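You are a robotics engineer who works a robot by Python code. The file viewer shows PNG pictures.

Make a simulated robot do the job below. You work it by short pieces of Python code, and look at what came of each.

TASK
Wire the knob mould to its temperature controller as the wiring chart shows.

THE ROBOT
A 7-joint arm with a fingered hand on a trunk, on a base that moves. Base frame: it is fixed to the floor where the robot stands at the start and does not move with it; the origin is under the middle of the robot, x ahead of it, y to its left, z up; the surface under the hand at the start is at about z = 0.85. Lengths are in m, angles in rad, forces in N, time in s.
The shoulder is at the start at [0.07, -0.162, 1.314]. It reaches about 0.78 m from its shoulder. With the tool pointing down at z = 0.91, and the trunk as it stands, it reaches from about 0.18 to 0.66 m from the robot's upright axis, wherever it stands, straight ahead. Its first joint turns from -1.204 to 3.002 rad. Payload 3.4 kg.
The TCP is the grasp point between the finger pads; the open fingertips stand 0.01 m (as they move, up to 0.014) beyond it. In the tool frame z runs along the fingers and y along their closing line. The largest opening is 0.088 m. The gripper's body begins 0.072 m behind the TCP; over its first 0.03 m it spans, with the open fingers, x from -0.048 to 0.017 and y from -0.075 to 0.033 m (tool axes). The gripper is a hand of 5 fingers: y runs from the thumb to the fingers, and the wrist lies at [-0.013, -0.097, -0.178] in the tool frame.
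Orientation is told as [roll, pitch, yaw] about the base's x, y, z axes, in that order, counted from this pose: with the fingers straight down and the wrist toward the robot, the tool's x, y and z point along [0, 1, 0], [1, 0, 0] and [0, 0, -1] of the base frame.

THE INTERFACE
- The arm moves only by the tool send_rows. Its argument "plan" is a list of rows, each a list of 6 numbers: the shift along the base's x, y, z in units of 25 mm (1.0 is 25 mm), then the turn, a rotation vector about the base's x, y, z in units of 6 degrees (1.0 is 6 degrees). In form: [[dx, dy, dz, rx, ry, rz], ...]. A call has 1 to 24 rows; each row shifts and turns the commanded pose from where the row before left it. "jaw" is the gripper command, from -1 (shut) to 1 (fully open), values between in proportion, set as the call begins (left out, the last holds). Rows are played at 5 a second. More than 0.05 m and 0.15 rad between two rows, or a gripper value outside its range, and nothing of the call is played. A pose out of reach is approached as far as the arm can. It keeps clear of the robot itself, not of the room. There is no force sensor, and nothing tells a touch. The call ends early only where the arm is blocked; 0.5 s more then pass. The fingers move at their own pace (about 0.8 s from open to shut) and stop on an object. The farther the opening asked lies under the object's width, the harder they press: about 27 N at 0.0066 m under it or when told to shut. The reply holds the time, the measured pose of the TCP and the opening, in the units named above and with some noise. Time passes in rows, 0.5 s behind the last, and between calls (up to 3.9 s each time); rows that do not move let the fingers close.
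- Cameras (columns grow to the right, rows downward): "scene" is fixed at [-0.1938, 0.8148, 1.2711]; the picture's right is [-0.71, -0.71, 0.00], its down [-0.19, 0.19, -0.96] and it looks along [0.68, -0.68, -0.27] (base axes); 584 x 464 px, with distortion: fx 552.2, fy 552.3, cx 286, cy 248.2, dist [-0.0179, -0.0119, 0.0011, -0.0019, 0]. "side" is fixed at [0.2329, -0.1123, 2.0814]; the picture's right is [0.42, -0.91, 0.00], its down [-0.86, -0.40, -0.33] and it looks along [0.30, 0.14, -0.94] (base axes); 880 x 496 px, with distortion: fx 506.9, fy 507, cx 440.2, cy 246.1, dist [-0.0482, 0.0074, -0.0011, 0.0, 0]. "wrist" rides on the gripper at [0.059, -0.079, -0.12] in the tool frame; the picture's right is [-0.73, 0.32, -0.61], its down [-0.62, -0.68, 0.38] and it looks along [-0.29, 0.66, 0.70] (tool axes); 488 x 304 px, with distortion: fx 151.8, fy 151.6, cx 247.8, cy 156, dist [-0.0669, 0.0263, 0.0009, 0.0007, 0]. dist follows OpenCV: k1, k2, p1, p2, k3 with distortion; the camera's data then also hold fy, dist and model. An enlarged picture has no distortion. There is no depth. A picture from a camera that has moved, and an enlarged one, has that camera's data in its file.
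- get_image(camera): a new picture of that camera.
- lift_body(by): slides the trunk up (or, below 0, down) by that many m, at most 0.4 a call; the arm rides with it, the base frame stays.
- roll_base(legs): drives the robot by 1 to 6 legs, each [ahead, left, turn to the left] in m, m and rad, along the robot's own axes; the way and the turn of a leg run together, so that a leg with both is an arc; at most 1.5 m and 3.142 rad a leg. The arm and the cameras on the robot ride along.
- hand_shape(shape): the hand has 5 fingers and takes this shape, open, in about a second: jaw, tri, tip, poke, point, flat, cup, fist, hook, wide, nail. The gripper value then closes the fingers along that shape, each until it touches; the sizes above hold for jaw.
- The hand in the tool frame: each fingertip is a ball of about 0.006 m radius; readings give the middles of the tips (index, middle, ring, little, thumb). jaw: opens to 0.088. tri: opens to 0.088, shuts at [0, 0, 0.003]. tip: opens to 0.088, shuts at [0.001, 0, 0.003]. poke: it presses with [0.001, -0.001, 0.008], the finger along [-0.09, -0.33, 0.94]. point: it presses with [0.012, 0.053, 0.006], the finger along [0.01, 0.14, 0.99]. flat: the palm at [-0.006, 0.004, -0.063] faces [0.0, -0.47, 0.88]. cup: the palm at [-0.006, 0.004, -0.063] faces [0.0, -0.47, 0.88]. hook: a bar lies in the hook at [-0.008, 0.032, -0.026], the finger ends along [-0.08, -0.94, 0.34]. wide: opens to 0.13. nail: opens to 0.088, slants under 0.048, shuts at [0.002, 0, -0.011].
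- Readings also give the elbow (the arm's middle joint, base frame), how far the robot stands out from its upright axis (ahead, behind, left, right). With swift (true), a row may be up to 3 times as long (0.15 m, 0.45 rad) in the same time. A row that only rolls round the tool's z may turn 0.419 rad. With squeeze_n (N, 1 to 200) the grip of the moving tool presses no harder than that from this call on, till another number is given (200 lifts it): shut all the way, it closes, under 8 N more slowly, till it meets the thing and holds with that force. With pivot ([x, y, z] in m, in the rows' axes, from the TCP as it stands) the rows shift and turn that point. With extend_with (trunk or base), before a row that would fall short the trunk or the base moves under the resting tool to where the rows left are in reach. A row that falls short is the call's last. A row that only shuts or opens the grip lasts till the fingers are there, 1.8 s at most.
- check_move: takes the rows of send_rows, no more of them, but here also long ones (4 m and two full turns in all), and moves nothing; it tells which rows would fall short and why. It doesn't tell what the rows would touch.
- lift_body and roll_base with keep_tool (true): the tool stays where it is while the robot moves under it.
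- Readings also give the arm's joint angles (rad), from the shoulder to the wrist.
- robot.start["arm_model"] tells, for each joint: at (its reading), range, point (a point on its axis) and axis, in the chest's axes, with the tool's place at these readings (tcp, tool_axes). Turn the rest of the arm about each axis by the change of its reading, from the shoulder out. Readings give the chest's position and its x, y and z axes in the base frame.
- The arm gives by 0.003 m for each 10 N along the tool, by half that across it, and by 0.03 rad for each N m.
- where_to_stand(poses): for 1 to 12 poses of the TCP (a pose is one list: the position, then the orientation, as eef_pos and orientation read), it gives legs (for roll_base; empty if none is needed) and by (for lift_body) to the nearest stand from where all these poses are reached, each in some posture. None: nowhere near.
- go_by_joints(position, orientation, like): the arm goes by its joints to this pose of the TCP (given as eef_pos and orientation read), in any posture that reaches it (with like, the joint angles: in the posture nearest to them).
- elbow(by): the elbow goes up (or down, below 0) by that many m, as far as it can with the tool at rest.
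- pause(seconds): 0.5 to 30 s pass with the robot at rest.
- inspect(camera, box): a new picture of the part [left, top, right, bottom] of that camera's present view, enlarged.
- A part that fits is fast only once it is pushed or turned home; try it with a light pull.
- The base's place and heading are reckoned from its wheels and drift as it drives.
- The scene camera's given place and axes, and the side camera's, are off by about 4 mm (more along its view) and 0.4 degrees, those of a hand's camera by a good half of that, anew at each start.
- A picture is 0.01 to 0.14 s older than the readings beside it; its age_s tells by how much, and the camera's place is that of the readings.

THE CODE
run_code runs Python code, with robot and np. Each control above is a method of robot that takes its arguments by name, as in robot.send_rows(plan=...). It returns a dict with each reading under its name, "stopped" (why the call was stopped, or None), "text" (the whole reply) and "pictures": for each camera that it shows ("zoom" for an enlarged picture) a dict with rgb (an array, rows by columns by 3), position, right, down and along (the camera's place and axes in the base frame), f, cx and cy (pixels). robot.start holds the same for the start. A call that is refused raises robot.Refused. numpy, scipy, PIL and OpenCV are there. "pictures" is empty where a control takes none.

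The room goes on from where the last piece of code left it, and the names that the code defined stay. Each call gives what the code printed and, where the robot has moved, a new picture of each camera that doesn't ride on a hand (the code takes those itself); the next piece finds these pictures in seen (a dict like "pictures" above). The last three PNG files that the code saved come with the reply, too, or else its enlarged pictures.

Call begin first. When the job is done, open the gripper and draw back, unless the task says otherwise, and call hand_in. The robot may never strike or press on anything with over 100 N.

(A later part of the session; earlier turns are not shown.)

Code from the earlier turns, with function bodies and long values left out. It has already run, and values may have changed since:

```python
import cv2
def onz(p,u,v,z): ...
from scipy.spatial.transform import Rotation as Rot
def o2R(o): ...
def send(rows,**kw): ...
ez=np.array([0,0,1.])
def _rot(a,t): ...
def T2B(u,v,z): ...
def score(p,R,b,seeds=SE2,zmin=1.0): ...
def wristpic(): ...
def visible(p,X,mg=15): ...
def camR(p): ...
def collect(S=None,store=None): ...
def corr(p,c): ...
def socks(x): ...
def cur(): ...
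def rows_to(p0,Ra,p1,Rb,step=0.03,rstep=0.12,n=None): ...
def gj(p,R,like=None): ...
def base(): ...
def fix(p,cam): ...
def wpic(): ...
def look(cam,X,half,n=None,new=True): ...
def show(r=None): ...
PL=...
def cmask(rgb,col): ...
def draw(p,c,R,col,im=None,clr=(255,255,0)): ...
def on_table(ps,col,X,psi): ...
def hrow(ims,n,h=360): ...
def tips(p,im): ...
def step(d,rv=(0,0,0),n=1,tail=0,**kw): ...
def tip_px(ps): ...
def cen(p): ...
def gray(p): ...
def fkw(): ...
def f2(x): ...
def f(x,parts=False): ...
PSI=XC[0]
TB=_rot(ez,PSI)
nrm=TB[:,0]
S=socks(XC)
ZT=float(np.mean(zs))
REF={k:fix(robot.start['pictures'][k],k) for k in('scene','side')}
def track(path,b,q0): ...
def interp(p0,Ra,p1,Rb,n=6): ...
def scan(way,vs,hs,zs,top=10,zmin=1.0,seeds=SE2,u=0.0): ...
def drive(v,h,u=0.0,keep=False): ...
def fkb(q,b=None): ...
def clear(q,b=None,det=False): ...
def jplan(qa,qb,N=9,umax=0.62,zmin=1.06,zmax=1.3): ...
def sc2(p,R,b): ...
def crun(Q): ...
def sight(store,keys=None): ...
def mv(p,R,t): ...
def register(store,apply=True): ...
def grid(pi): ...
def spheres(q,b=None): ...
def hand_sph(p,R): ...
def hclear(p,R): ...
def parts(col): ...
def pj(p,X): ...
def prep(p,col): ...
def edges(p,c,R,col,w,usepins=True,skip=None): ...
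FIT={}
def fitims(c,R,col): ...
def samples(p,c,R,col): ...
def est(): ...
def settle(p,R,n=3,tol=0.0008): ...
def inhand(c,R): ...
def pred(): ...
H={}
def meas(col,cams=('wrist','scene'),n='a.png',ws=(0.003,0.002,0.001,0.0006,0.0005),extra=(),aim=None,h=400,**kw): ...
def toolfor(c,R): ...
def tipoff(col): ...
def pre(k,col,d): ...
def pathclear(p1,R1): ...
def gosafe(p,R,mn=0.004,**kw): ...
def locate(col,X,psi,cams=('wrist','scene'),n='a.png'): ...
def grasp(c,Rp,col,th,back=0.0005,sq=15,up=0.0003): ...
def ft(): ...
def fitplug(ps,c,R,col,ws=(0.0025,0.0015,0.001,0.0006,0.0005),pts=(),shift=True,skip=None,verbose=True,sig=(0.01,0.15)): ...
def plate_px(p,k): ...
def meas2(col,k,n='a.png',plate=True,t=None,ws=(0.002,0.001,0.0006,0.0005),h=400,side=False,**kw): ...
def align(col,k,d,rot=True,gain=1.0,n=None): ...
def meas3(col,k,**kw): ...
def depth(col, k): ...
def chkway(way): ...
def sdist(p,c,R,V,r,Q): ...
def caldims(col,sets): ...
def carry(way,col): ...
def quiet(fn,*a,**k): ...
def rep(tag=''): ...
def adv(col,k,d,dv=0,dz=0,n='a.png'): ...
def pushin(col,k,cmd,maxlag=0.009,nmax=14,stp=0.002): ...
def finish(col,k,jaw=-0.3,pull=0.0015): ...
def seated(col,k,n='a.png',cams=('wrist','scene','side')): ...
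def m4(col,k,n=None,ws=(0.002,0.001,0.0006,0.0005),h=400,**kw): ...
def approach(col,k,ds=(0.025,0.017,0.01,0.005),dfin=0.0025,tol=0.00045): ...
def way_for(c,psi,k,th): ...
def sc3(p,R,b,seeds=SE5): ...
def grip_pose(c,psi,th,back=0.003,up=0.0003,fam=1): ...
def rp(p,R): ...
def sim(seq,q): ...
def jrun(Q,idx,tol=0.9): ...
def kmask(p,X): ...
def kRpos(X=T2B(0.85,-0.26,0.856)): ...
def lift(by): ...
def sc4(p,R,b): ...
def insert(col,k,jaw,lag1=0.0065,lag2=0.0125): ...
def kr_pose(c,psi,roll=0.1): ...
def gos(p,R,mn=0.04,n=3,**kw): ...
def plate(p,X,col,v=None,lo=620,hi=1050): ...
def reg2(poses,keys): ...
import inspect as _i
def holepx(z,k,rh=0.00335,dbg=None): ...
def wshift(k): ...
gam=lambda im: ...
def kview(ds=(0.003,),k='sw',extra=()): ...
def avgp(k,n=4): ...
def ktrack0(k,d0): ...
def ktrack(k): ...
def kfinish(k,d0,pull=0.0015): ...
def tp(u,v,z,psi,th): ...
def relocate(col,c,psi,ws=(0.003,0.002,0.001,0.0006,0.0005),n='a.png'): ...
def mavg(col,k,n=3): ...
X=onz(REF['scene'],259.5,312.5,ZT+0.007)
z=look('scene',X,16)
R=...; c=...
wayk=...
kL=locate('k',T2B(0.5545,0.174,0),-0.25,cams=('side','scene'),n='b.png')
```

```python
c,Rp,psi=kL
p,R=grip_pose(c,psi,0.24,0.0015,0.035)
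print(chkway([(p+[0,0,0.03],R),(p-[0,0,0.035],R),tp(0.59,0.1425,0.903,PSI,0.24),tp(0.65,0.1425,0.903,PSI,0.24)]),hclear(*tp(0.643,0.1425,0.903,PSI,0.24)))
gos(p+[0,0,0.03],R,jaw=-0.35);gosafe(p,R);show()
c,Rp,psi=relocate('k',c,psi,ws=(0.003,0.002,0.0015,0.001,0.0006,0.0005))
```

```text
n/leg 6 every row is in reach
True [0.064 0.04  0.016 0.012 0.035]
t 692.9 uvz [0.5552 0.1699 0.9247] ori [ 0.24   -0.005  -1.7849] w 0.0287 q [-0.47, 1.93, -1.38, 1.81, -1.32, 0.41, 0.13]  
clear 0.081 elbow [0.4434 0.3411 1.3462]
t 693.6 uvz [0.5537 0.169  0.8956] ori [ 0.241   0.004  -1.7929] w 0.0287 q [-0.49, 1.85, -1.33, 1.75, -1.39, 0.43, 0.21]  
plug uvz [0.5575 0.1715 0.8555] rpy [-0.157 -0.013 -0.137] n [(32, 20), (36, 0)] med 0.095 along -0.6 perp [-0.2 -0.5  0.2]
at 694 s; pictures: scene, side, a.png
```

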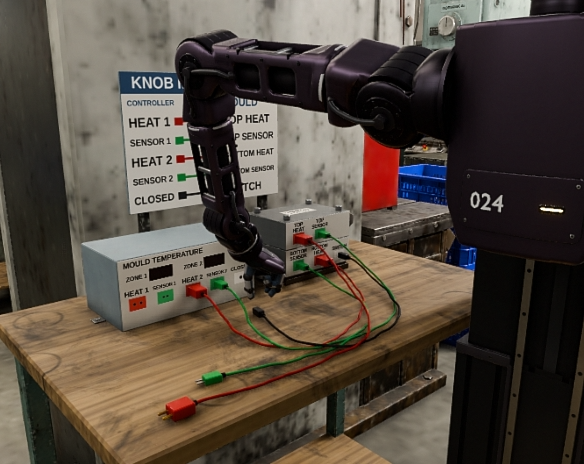

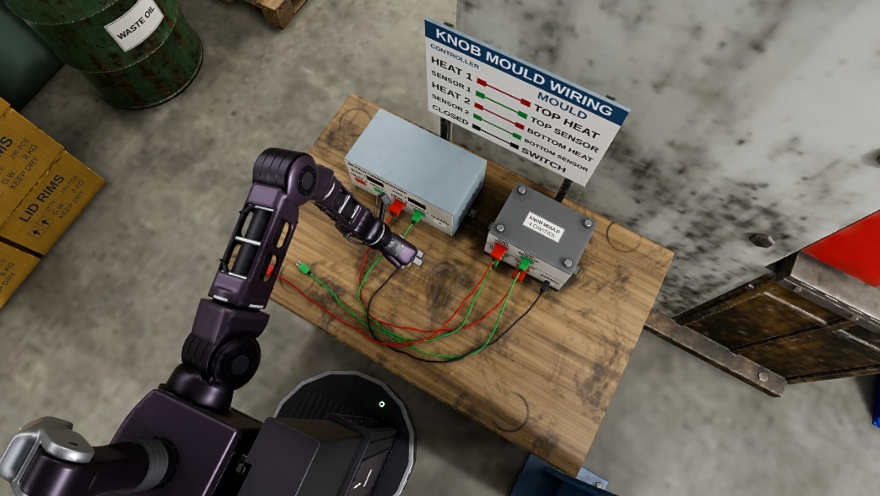

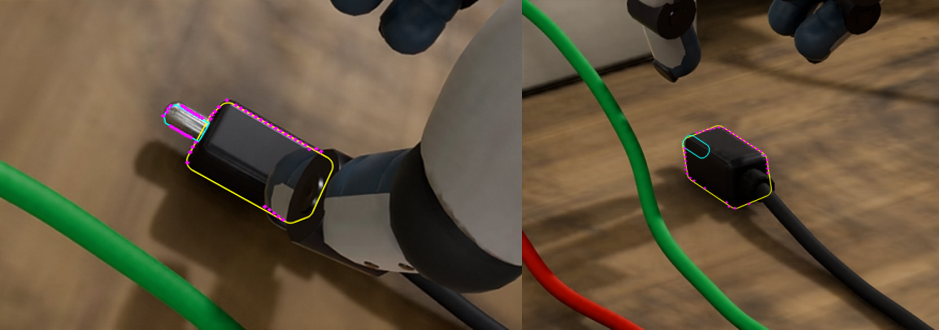

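```python
Rp=_rot(ez,psi)
grasp(c,Rp,'k',0.26,back=0.0012,sq=12,up=0.0002)
step([0,0,0.010],n=2,tail=2);ft();meas('k',n=None)
robot.pause(seconds=3);send([[0]*6]);ft()
meas('k')
```

```text
clear [0.105 0.099 0.072 0.048 0.042]
settle err [ 0.3 -0.1  0.2]
t 698.0 uvz [0.5565 0.1707 0.8633] ori [ 0.26    0.     -1.7929] w 0.0287 q [-0.5, 1.74, -1.25, 1.65, -1.48, 0.5, 0.29]  
in hand [-1.2 -0.9  7.8] [-3.14  -0.26  -0.007]
0.0083 [[0.0072, 0.0098, 0.0037], [-0.0076, 0.0115, 0.0026], [-0.001, -0.0108, 0.0028]]
w 0.0086 [[7.2, 9.8, 3.7], [-7.6, 11.5, 2.6], [-1.0, -10.8, 2.8]]
plug uvz [0.558 0.17  0.866] rpy [ 0.037  0.043 -0.085] n [(36, 20), (34, 0)] med 0.079 along -4.0 perp [-0.8 -1.9  1.3]
in hand [0.2 0.1 7.7] [-3.089 -0.301 -0.062]
w 0.0073 [[7.2, 9.1, 4.1], [-8.1, 11.5, 1.8], [0.3, -11.1, 2.8]]
plug uvz [0.558  0.1703 0.8656] rpy [-0.01   0.073 -0.121] n [(33, 20), (33, 0)] med 0.087 along -3.1 perp [-0.9 -2.   1.3]
in hand [ 0.1 -0.   8. ] [ 3.139 -0.331 -0.023]
at 704 s; pictures: scene, side, a.png
```

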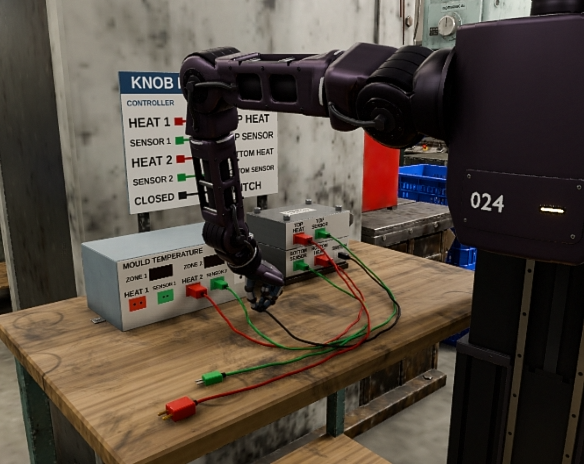

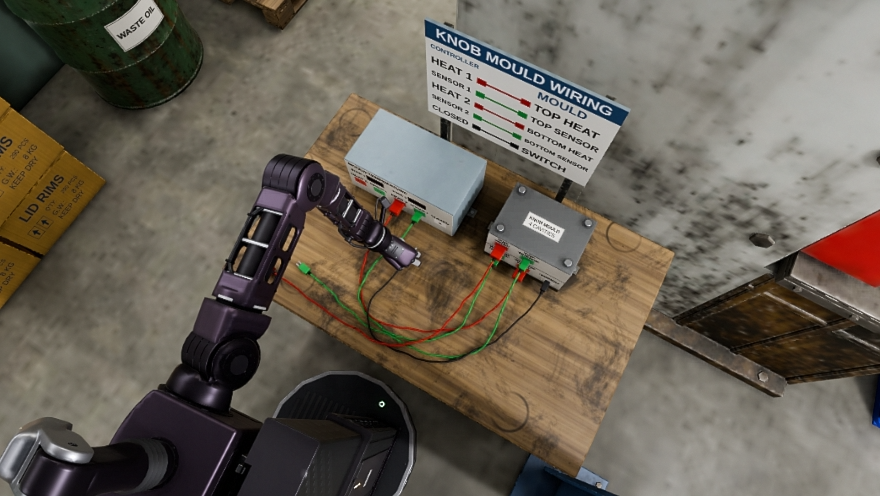

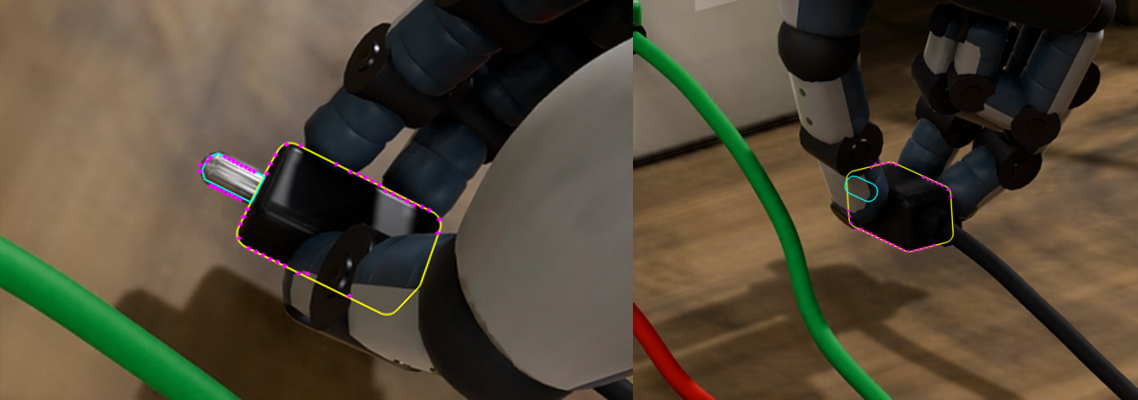

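```python
def regrip(col,zt,xt,sq,jaw):
    dz=H['c'][2]-(ZT+PL[col]['d'][2]/2)
    if dz>0.001:step([0,0,-(dz-0.0002)],n=2,tail=1)
    send([[0]*6]*3,jaw=jaw)
    cc,RR=pred();cc[2]=ZT+PL[col]['d'][2]/2;RR=_rot(ez,np.arctan2(RR[1,0],RR[0,0]))
    cc,RR=fitplug([look('wrist',cc,46),look('scene',cc,30)],cc,RR,col,ws=(0.003,0.002,0.001,0.0006,0.0005),sig=(0.005,0.06))
    x,Rh=inhand(cc-FIT['sh'],RR);p,R=cur();show()
    return cc,RR,x,Rh
cc,RR,x,Rh=regrip('k',0.005,0.0,12,-0.4)
hrow(fitims(cc,RR,'k')+[look('scene',cc,16)['rgb']],'a.png',400)
```

```text
plug uvz [0.5581 0.1717 0.8552] rpy [-0.016 -0.001 -0.252] n [(31, 20), (24, 0)] med 0.054 along -1.1 perp [-0.5 -1.1  0.7]
in hand [ 0.8 -1.8 10.3] [ 3.098 -0.256  0.113]
t 706.4 uvz [0.555  0.1716 0.8642] ori [ 0.258  -0.001  -1.7919] w 0.0253 q [-0.5, 1.74, -1.25, 1.66, -1.48, 0.5, 0.29]
at 706 s; pictures: scene, side, a.png
```

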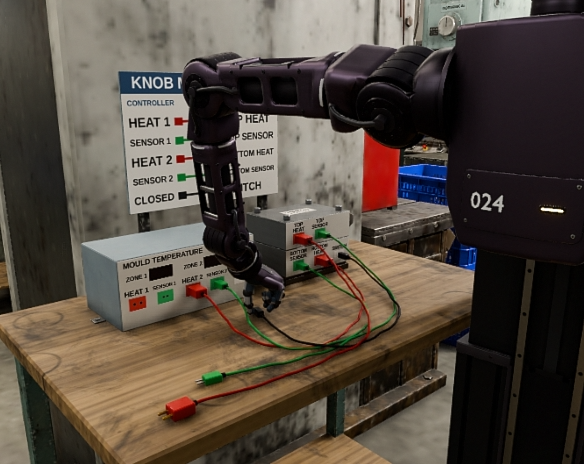

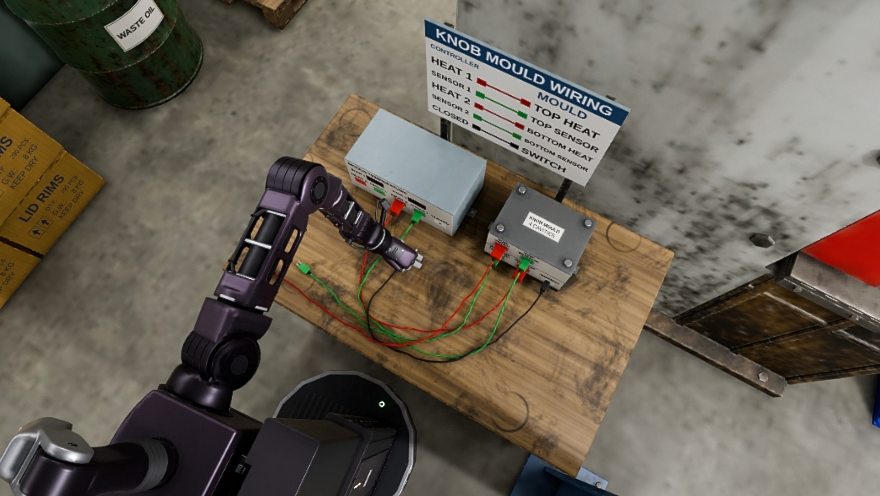

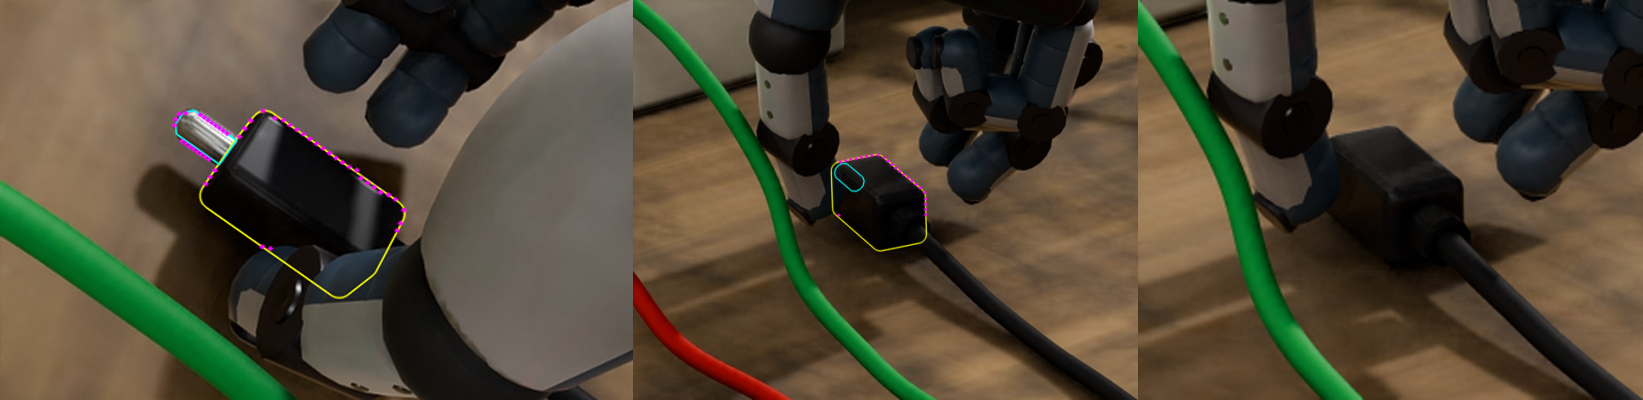

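```python
p,R=cur()
step(np.array([0,0,-0.0042])+R[:,1]*-0.0005,rv=np.array([0,0,-0.11]),n=3,tail=2);show()
H['x'],H['R']=inhand(cc,RR)
send([[0]*6]*2,jaw=-1,squeeze_n=12);ft()
step([0,0,0.010],n=2,tail=2);ft();meas('k',n=None)
robot.pause(seconds=3);send([[0]*6]);ft()
meas('k')
```

```text
t 707.7 uvz [0.5573 0.1723 0.8599] ori [ 0.255  -0.001  -1.8959] w 0.0255 q [-0.47, 1.72, -1.26, 1.59, -1.29, 0.55, 0.17]  
in hand [-0.3  0.3  4.8] [ 3.125 -0.254  0.005]
w 0.0106 [[7.4, 11.6, 2.9], [-7.6, 9.3, 2.8], [-0.2, -11.2, 2.5]]
w 0.01 [[7.4, 11.6, 2.9], [-7.8, 10.8, 3.2], [-0.2, -11.2, 2.5]]
plug uvz [0.5553 0.1723 0.8663] rpy [-0.117  0.048 -0.348] n [(35, 20), (34, 0)] med 0.097 along 0.6 perp [-0.3 -0.7  0.5]
in hand [-0.5  1.4  2.8] [ 2.996 -0.309  0.1  ]
w 0.0102 [[7.4, 11.6, 2.9], [-7.8, 10.8, 3.2], [-1.0, -10.5, 2.2]]
plug uvz [0.5548 0.1726 0.8663] rpy [-0.166  0.047 -0.324] n [(37, 20), (30, 0)] med 0.083 along 2.4 perp [-0.3 -0.7  0.5]
in hand [-0.9  1.3  2.6] [ 2.955 -0.306  0.075]
at 714 s; pictures: scene, side, a.png
```

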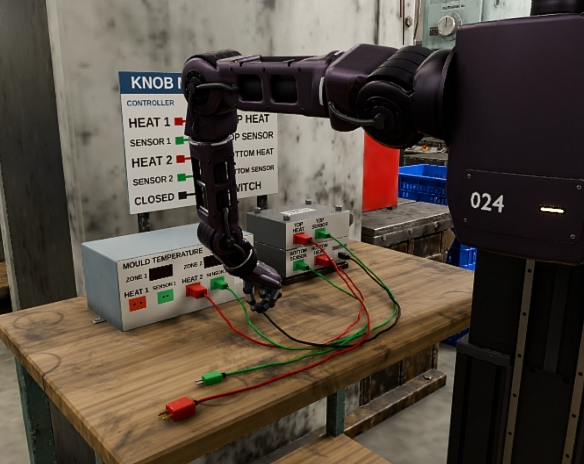

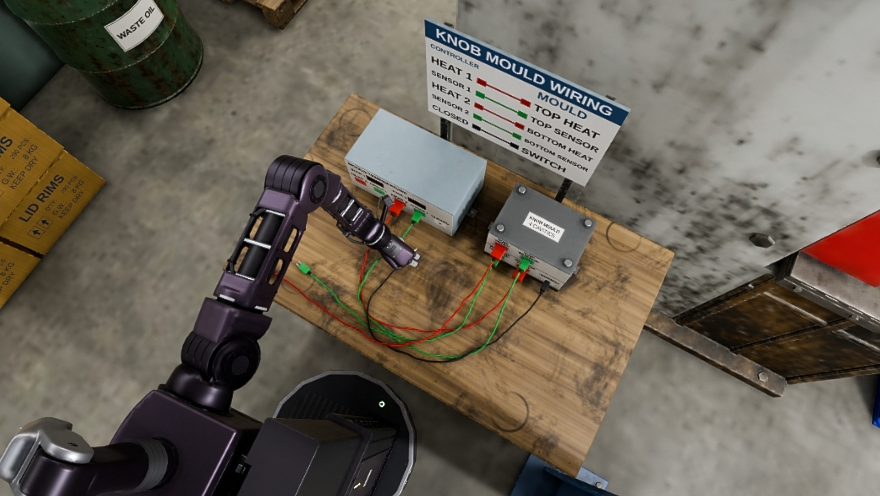

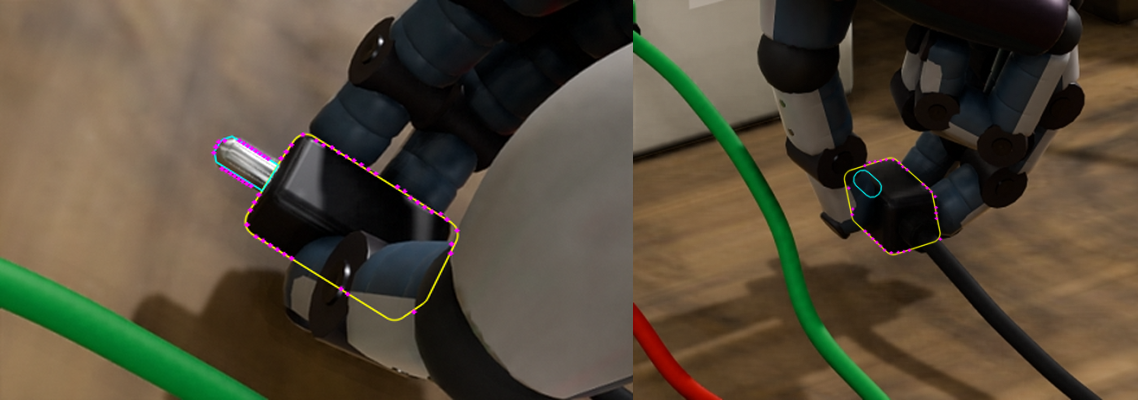

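```python
def prep(p,col):
    if '_im' not in p:
        im=p['rgb'].astype(np.float32)
        if col=='k':im=255*(im/255.)**0.5*1.3
        p['_im']=cv2.GaussianBlur(im.astype(np.float32),(0,0),0.9)
    if '_m'+col not in p: p['_m'+col]=cmask(p['rgb'],col).astype(np.float32)
meas('k',n=None)
robot.pause(seconds=3);send([[0]*6]);ft()
c,R=meas('k',n=None)
ims=[]
for p_ in FIT['ps']:
    q=dict(p_);q['rgb']=gam(p_['rgb']);ims.append(draw(q,c,R,'k'))
hrow(ims+[gam(look('scene',c,14)['rgb'])],'a.png',400)
```

```text
plug uvz [0.5548 0.1726 0.8663] rpy [-0.171  0.051 -0.326] n [(40, 20), (36, 0)] med 0.089 along 1.8 perp [-0.3 -0.7  0.5]
in hand [-0.9  1.3  2.6] [ 2.949 -0.311  0.076]
w 0.0102 [[7.4, 11.6, 2.9], [-7.0, 10.2, 3.1], [-0.6, -11.3, 1.6]]
plug uvz [0.5554 0.1722 0.8663] rpy [-0.078  0.048 -0.335] n [(39, 20), (40, 0)] med 0.11 along -1.9 perp [-0.4 -0.8  0.6]
in hand [-0.2  1.5  2.7] [ 3.039 -0.306  0.086]
at 717 s; pictures: scene, side, a.png
```

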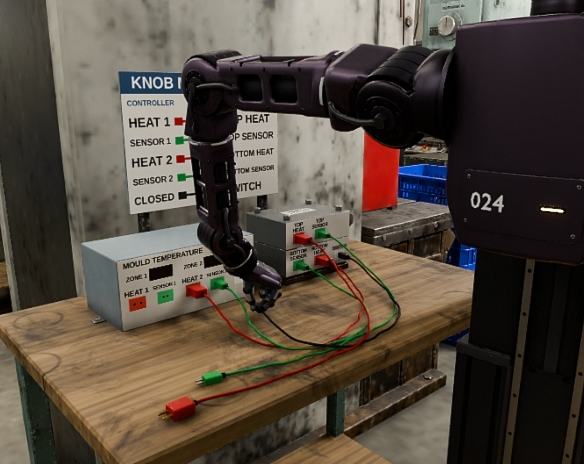

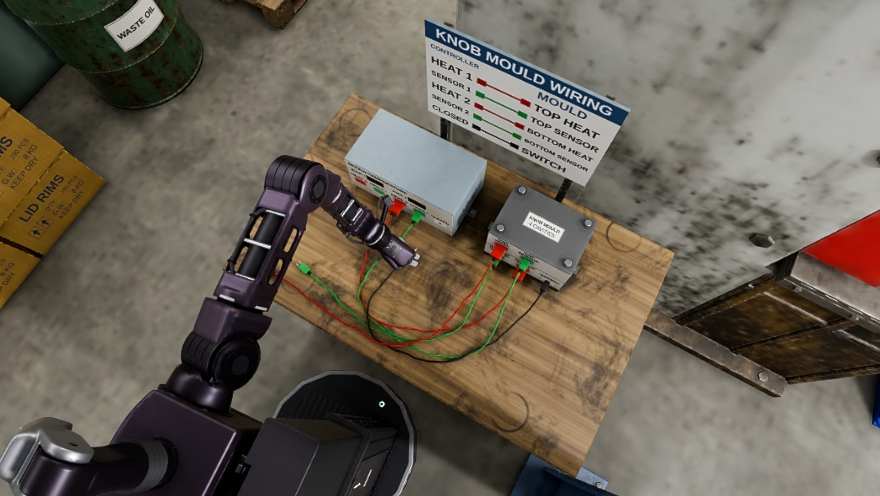

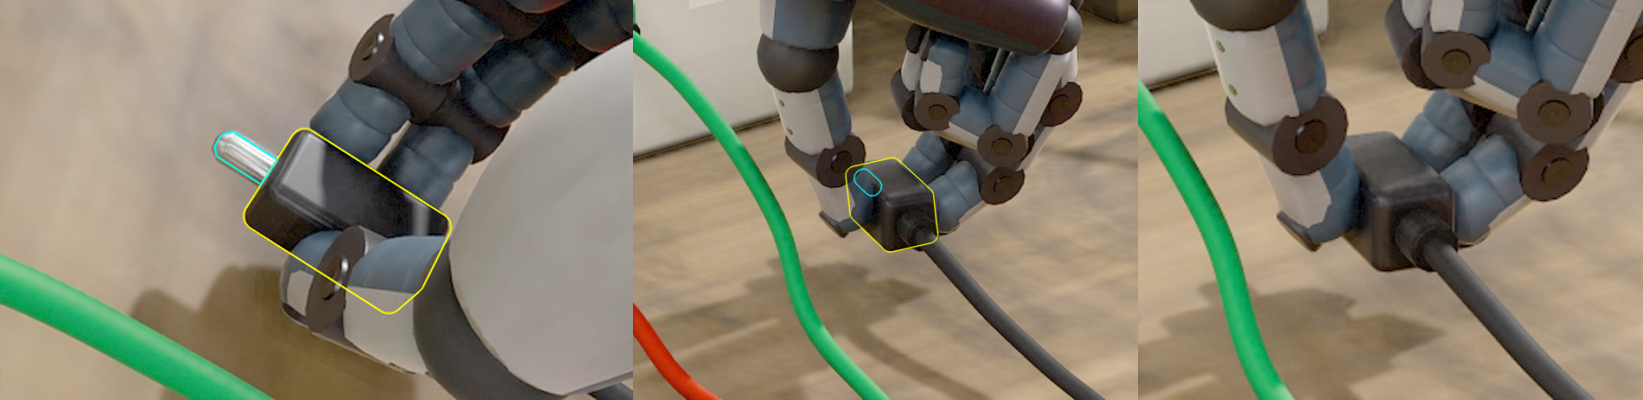

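```python
def noroll(R):
    x=R[:,0];y=np.cross(ez,x);y/=np.linalg.norm(y);return np.c_[x,y,np.cross(x,y)]
H['x'],H['R']=inhand(c,noroll(R))
tgt=pre('cl','k',0.035)
print(hclear(*toolfor(pre('cl','k',-0.011),TB)))
ok=carry([(T2B(0.565,0.155,0.895),-0.2),(tgt,PSI)],'k')
TS=[];m4('k','cl',n='a.png')
```

```text
in hand [-0.2  1.5  2.7] [ 3.118 -0.306  0.086]
[0.073 0.049 0.025 0.016 0.035]
t 718.3 uvz [0.5642 0.1551 0.8975] ori [ 0.311  -0.002  -1.6869] w 0.0103 q [-0.58, 1.83, -1.31, 1.78, -1.82, 0.38, 0.59]  
w 0.0103 [[7.4, 11.6, 2.9], [-7.0, 10.2, 3.1], [-0.6, -11.3, 1.6]]
t 719.3 uvz [0.5987 0.1443 0.9031] ori [ 0.306   0.002  -1.5719] w 0.0103 q [-0.59, 1.82, -1.38, 1.7, -1.93, 0.29, 0.58]  
w 0.0103 [[7.4, 11.6, 2.9], [-7.0, 10.2, 3.1], [-0.6, -11.3, 1.6]]
 tip [-33.14   2.72   4.  ] rot [-0.007 -0.153  0.096] hand [0.2 1.5 3.9] n [(42, 20), (47, 3)] t [-0.8  0.2 -0.4] perp [-0.1 -0.2  0.1]
at 719 s; pictures: scene, side, a.png
```

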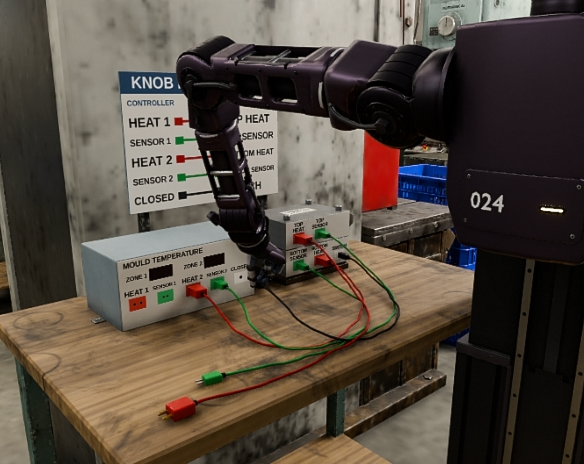

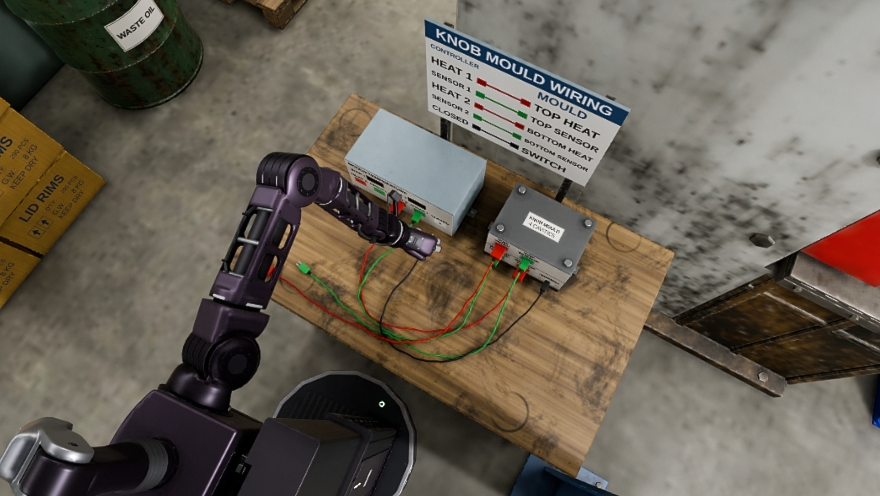

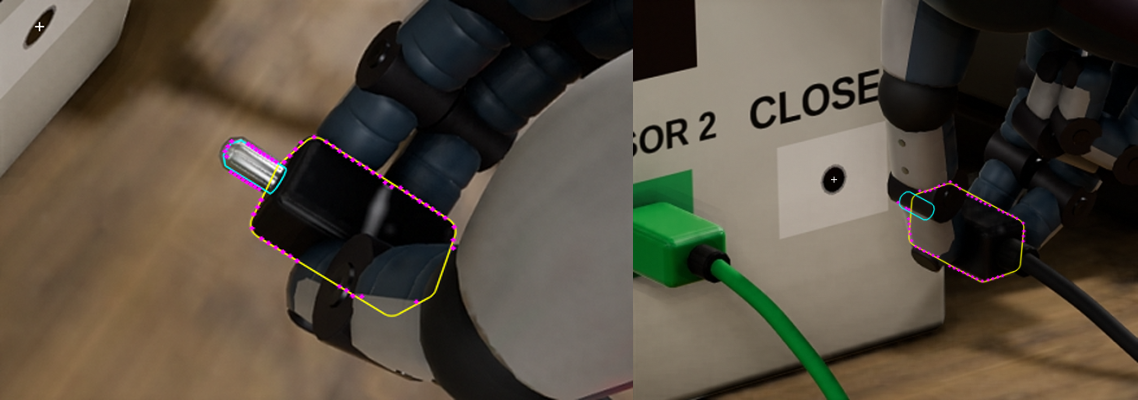

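```python
def gims(c,R,col='k'):
    o=[]
    for p_ in FIT['ps']:
        q=dict(p_);q['rgb']=gam(p_['rgb']);o.append(draw(q,c,R,col))
    return o
c=H['c'];R=H['Rw']
z=look('scene',c,14);zs=look('side',c,18)
q=dict(z);q['rgb']=gam(z['rgb'])
hrow([q['rgb'],draw(q,c,R,'k'),gam(zs['rgb'])],'a.png',460)
```

```text
at 719 s; pictures: a.png
```

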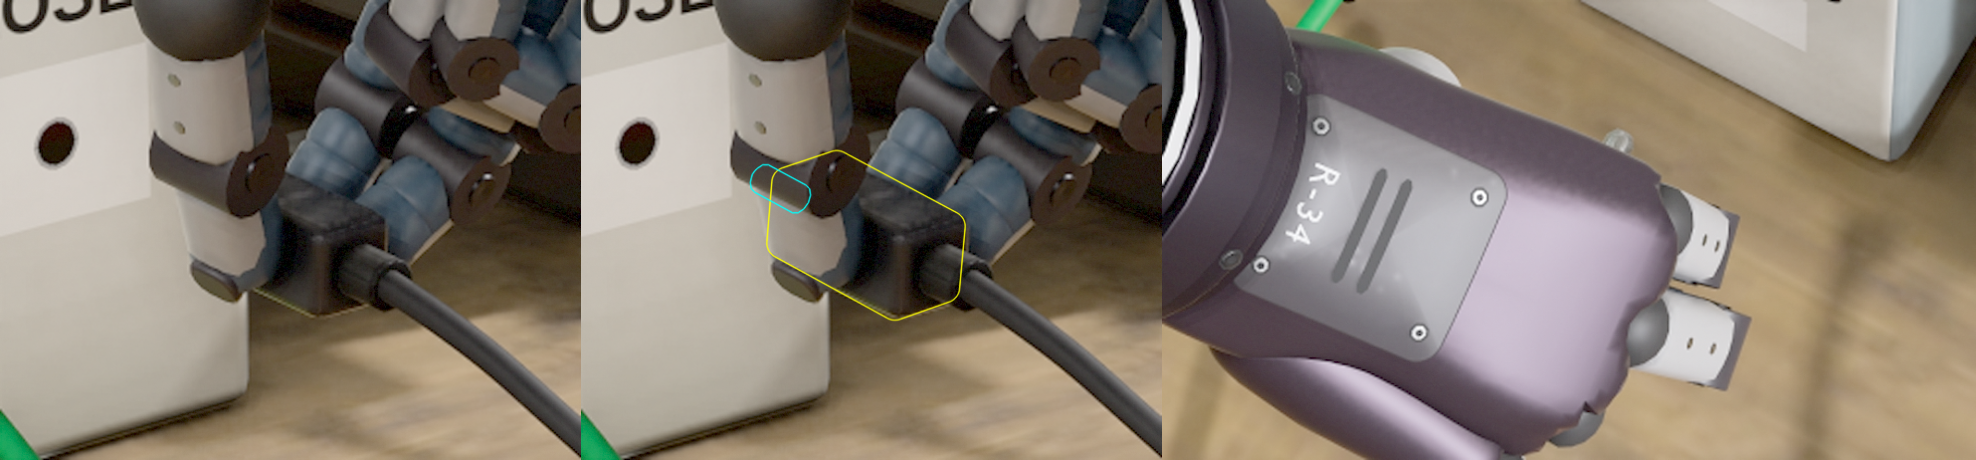

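```python
def kskip(p,k,X,q):
    if p['cam']=='scene':return k>0 or X[0]<0.001
    if p['cam']=='side':return k==0 or X[0]<0.0185
    return False
def mk(k,n='a.png',side=True,ws=(0.002,0.0012,0.001,0.0006,0.0005),sig=(0.01,0.15)):
    c,R=pred();X=c+R[:,0]*0.008
    pw=look('wrist',X,46);ps=look('scene',(X+S[k])/2,24);t=wshift(k);H['t']=t
    if t is not None:TS.append(t)
    elif TS:t=np.mean(TS[-5:],0)
    else:t=np.zeros(3)
    pw=mv(pw,np.eye(3),t);c=c+t
    P=[pw,ps]+([look('side',c+R[:,0]*0.02,14)] if side else [])
    c,R=quiet(fitplug,P,c,R,'k',ws=ws,skip=kskip,sig=sig);H['x'],H['R']=quiet(inhand,c-t,R);H['c']=c;H['Rw']=R
    H['e']=TB.T@(c+R[:,0]*tipoff('k')-S[k]);rep()
    if n:
        for p_ in FIT['ps']:p_['rgb']=gam(p_['rgb'])
        ims=fitims(c,R,'k')
        for p,im in zip(FIT['ps'],ims):
            uv=pj(p,S[k])[0];cv2.drawMarker(im,(int(round(uv[0])),int(round(uv[1]))),(255,255,255),cv2.MARKER_CROSS,7,1)
        hrow(ims,n,400)
mk('cl');mk('cl',n='b.png',side=False)
```

```text
tip [-31.72   1.3    2.03] rot [-0.168 -0.027  0.02 ] hand [1.5 1.3 3.3] n [(41, 20), (20, 0), (0, 3)] t [-0.8  0.2 -0.4] perp [ 1.3 -0.5  0.2]
 tip [-32.93   2.33   2.73] rot [-0.18  -0.037  0.023] hand [0.5 0.3 2.5] n [(43, 20), (19, 0)] t [-0.8  0.2 -0.4] perp [ 0.  0. -0.]
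at 719 s; pictures: a.png, b.png
```

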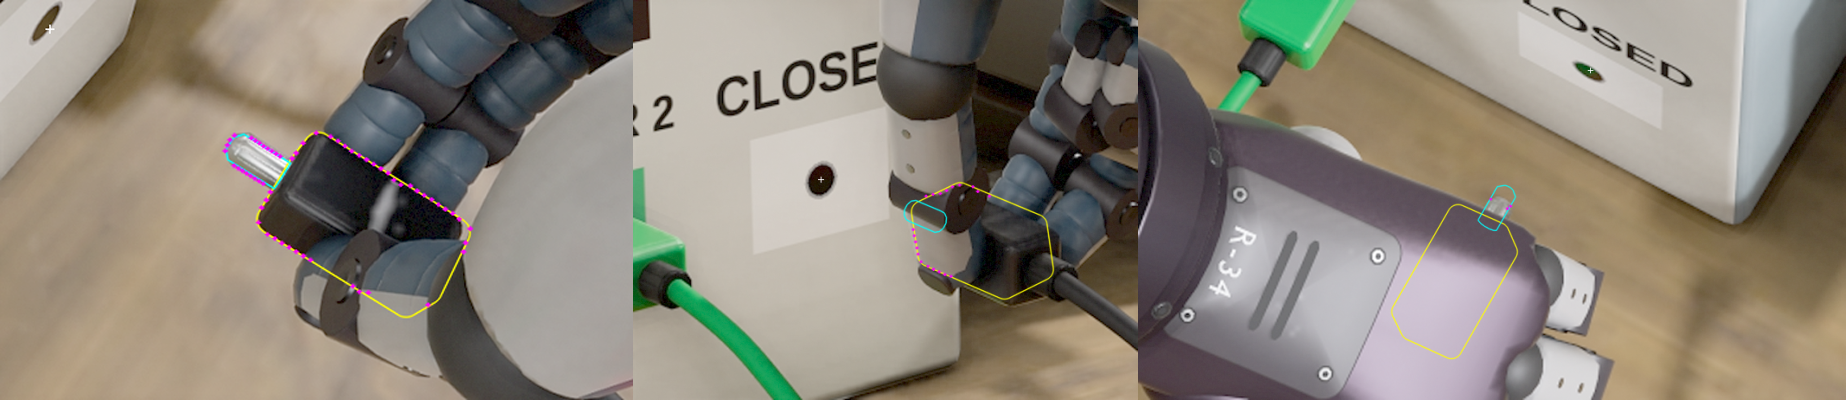

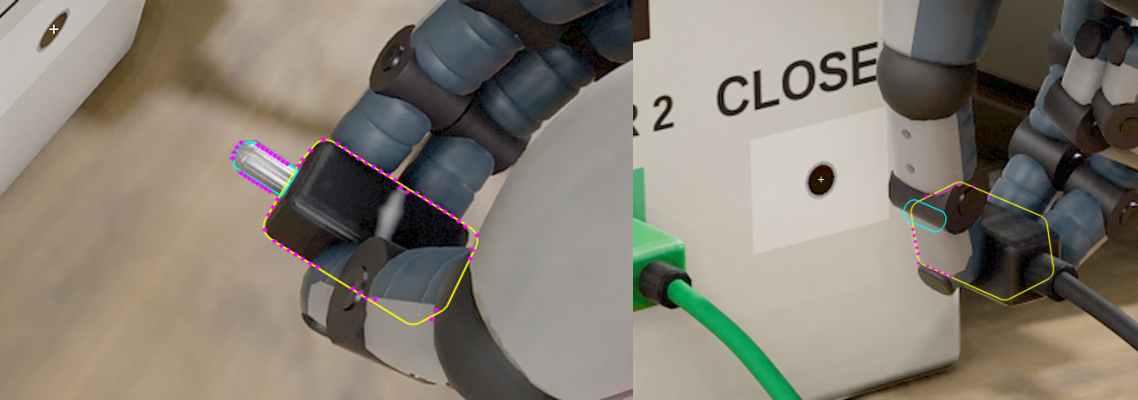

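```python
def kskip(p,k,X,q):
    if p['cam']=='scene':return k>0 or X[0]>-0.001
    if p['cam']=='side':return k==0 or X[0]<0.0185
    return False
H['x']=np.array([-0.0005,0.001,0.004]);H['R']=Rot.from_euler('xyz',[np.pi,-0.255,0.08]).as_matrix()
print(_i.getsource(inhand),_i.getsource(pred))
mk('cl',ws=(0.003,0.002,0.0012,0.001,0.0006,0.0005));mk('cl',n='b.png',side=False)
```

```text
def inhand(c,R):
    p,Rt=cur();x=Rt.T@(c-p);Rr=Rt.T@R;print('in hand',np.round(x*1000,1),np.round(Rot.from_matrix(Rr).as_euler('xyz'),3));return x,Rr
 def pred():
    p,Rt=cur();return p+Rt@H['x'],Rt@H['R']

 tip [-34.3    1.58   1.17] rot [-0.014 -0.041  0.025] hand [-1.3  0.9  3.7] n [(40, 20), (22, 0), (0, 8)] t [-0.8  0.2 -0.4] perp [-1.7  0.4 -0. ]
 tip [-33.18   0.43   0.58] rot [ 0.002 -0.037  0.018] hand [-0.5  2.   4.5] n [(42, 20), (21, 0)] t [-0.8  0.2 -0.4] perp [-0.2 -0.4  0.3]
at 719 s; pictures: a.png, b.png
```

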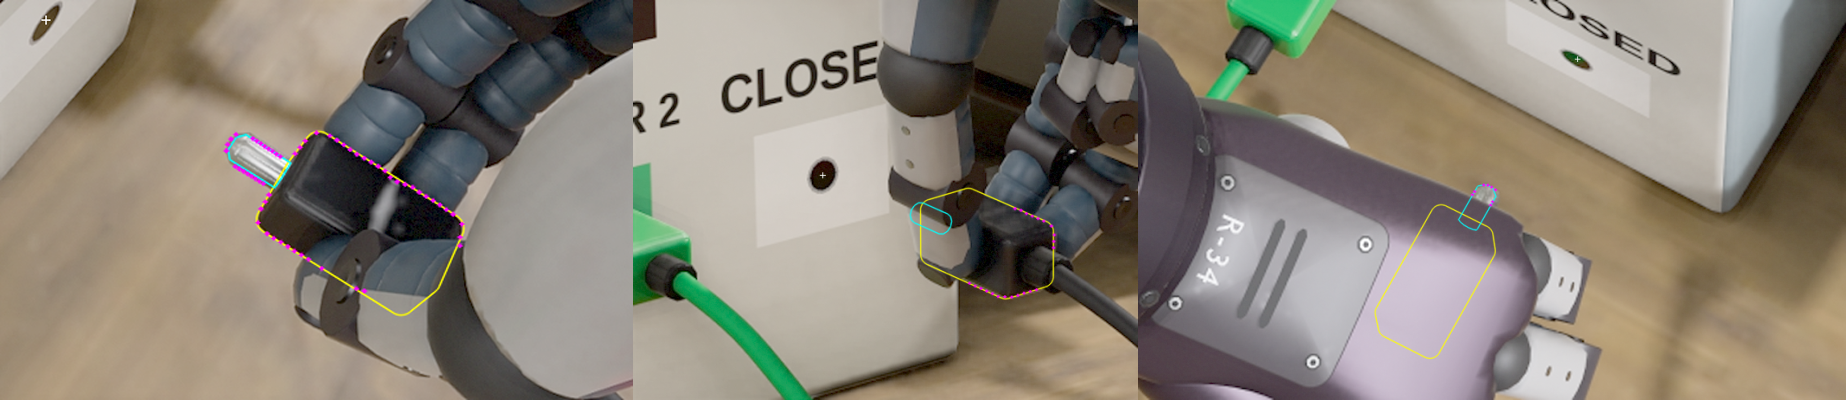

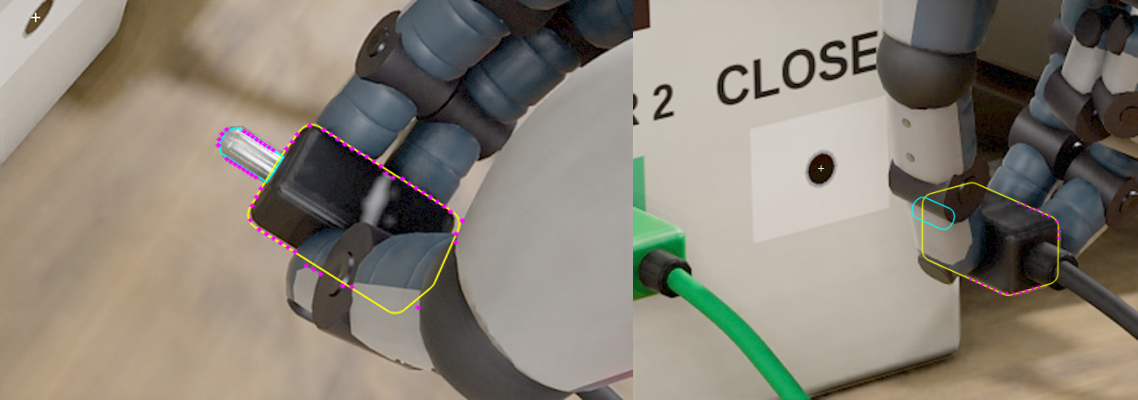

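```python
align('k','cl',0.025,rot=True);mk('cl',n=None,side=False)
for d_ in(0.017,0.01,0.005):
    align('k','cl',d_,rot=False);mk('cl',n=None,side=False)
for i in range(4):
    align('k','cl',0.0025,rot=False,gain=0.75);mk('cl',n='b.png',side=False)
    if np.abs(H['e'][1:]).max()<0.00045:break
e_=H['e'].copy();Hs=dict(H)
mk('cl',side=True);show()
```

```text
tip [-24.96   1.97   1.26] rot [ 0.012 -0.033  0.034] hand [ 0.3 -0.8  4.4] n [(38, 19), (21, 0)] t [-0.2 -1.2  0.6] perp [ 0.1  0.2 -0.1]
 tip [-17.92   0.7    0.53] rot [ 0.095 -0.034  0.031] hand [ 0.9 -0.8  3.3] n [(42, 20), (21, 0)] t [-0.5 -1.1  0.6] perp [-0. -0.  0.]
 tip [-10.79  -1.31  -0.95] rot [-0.167 -0.006  0.015] hand [ 1.5 -0.9  3.8] n [(42, 20), (20, 0)] t [-0.8 -0.4  0.1] perp [-0.2 -0.3  0.2]
 tip [-5.18  0.65  2.25] rot [-0.175 -0.031  0.032] hand [ 0.9 -3.   3.4] n [(43, 19), (18, 0)] t [-2.4 -2.7  1.3] perp [ 0.8  1.7 -1.1]
 tip [-2.7   2.97  3.54] rot [-0.357 -0.088  0.007] hand [ 1.1 -2.5 -0.1] n [(22, 11), (17, 0)] t [-0.3  0.5 -0.3] perp [-0.8 -1.7  1.1]
 tip [-4.33 -7.27 -0.94] rot [-0.175 -0.025  0.014] hand [0.5 2.  2.3] n [(40, 20), (12, 0)] t [-3.  -2.3  1.1] perp [-0.8 -1.7  1.1]
 tip [-2.44 -4.5  -0.98] rot [-0.485 -0.001 -0.077] hand [0.3 4.  1.8] n [(39, 12), (15, 0)] t None perp [-1.  -2.3  1.6]
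 tip [-1.8  -1.58 -0.84] rot [-0.44   0.007 -0.076] hand [-0.9  5.1  2.2] n [(30, 13), (16, 0)] t [ 0.7 -0.4  0.3] perp [-0.4 -0.9  0.7]
 tip [ 0.76 -0.78 -2.21] rot [-0.347 -0.039  0.062] hand [0.9 7.8 4.5] n [(36, 12), (13, 0), (0, 7)] t [ 0.7 -0.3  0.2] perp [ 2.5 -0.1 -0.2]
t 727.1 uvz [0.6296 0.1482 0.8996] ori [ 0.27   -0.001  -1.5829] w 0.0101 q [-0.56, 1.77, -1.4, 1.51, -1.31, 0.3, -0.08]
at 727 s; pictures: scene, side, b.png, a.png
```

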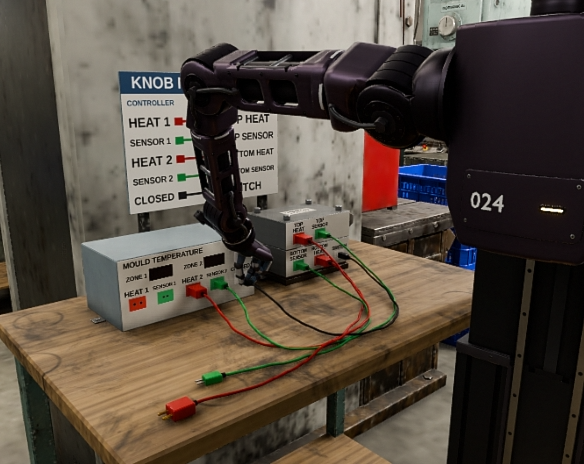

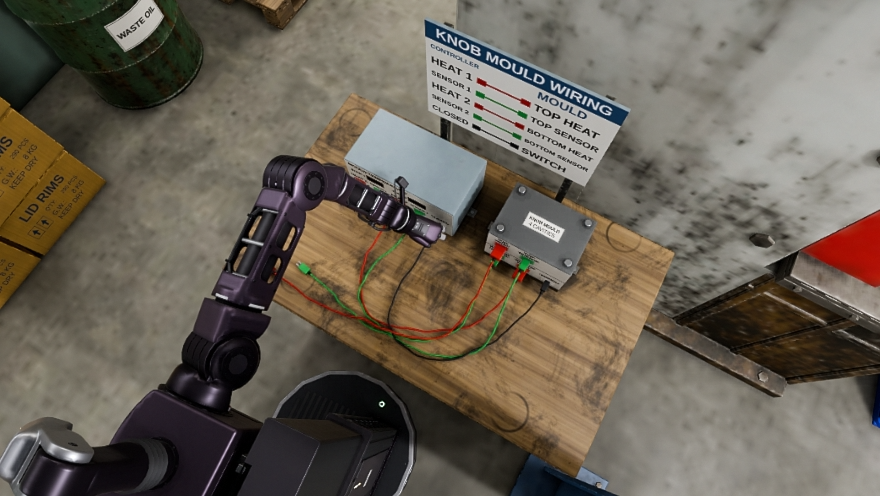

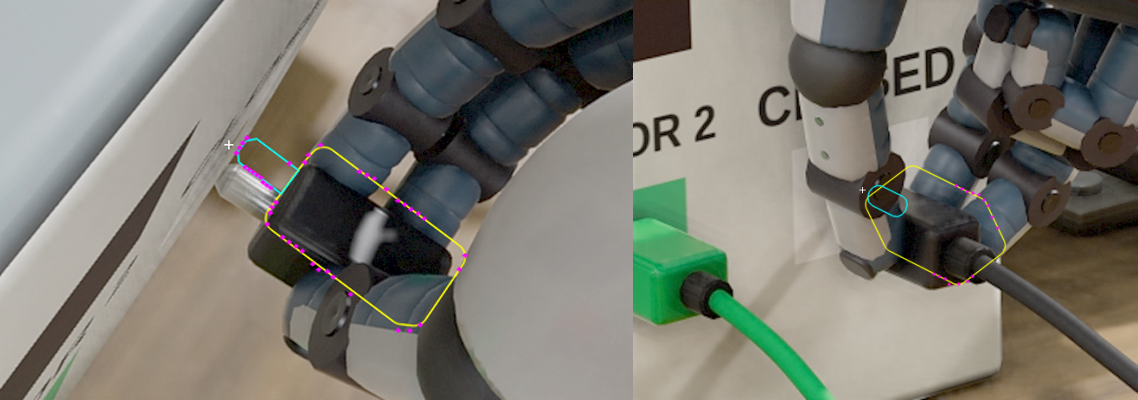

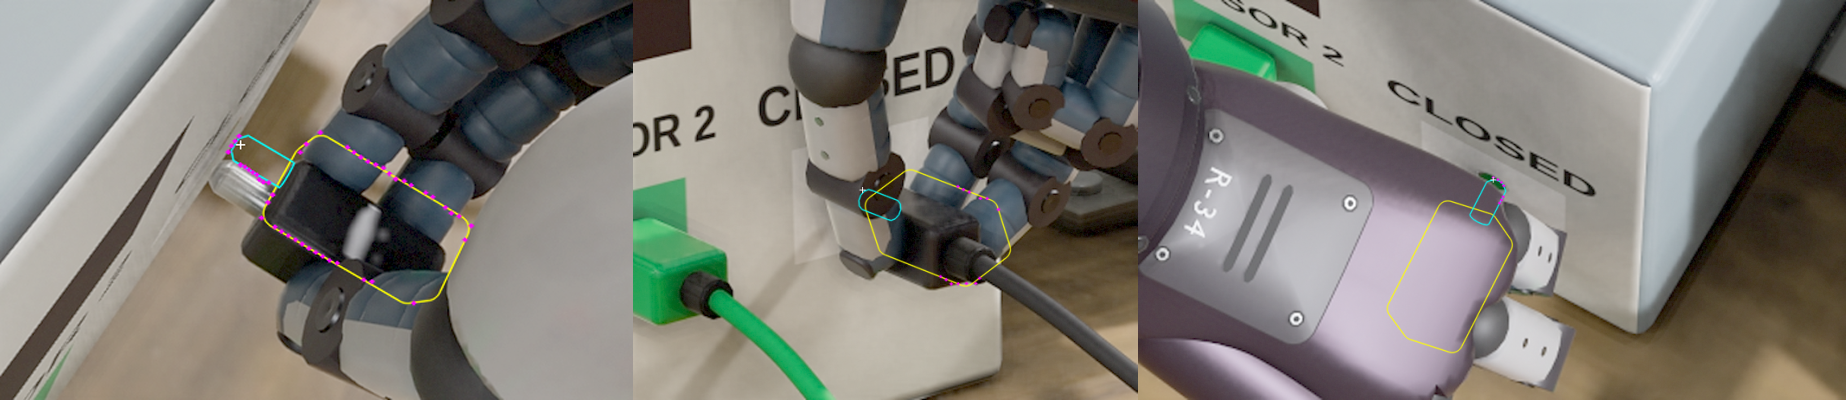

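```python
step(-0.015*nrm,n=3,tail=1)
p,R=cur()
gosafe(T2B(0.612,0.1432,0.9022),o2R([0.295,0.0,-1.59]),step=0.008);show();ft()
H['x']=np.array([-0.0003,0.0005,0.004]);H['R']=Rot.from_euler('xyz',[np.pi,-0.265,0.065]).as_matrix()
TS=[]
mk('cl',side=True,ws=(0.002,0.0015,0.001,0.0006,0.0005),sig=(0.005,0.04))
```

```text
t 728.9 uvz [0.6131 0.1439 0.9014] ori [ 0.293   0.002  -1.5919] w 0.01 q [-0.7, 1.81, -1.31, 1.61, -1.58, 0.24, 0.26]  
w 0.01 [[8.2, 11.0, 3.1], [-7.0, 10.2, 3.1], [-0.5, -11.4, 1.5]]
 tip [-19.98   1.83  -2.01] rot [ 0.036  0.049 -0.04 ] hand [-1.3 -1.7  3.5] n [(40, 18), (19, 0), (0, 4)] t [-0.7 -0.3  0.1] perp [-2.5  0.9 -0.2]
at 729 s; pictures: scene, side, a.png
```

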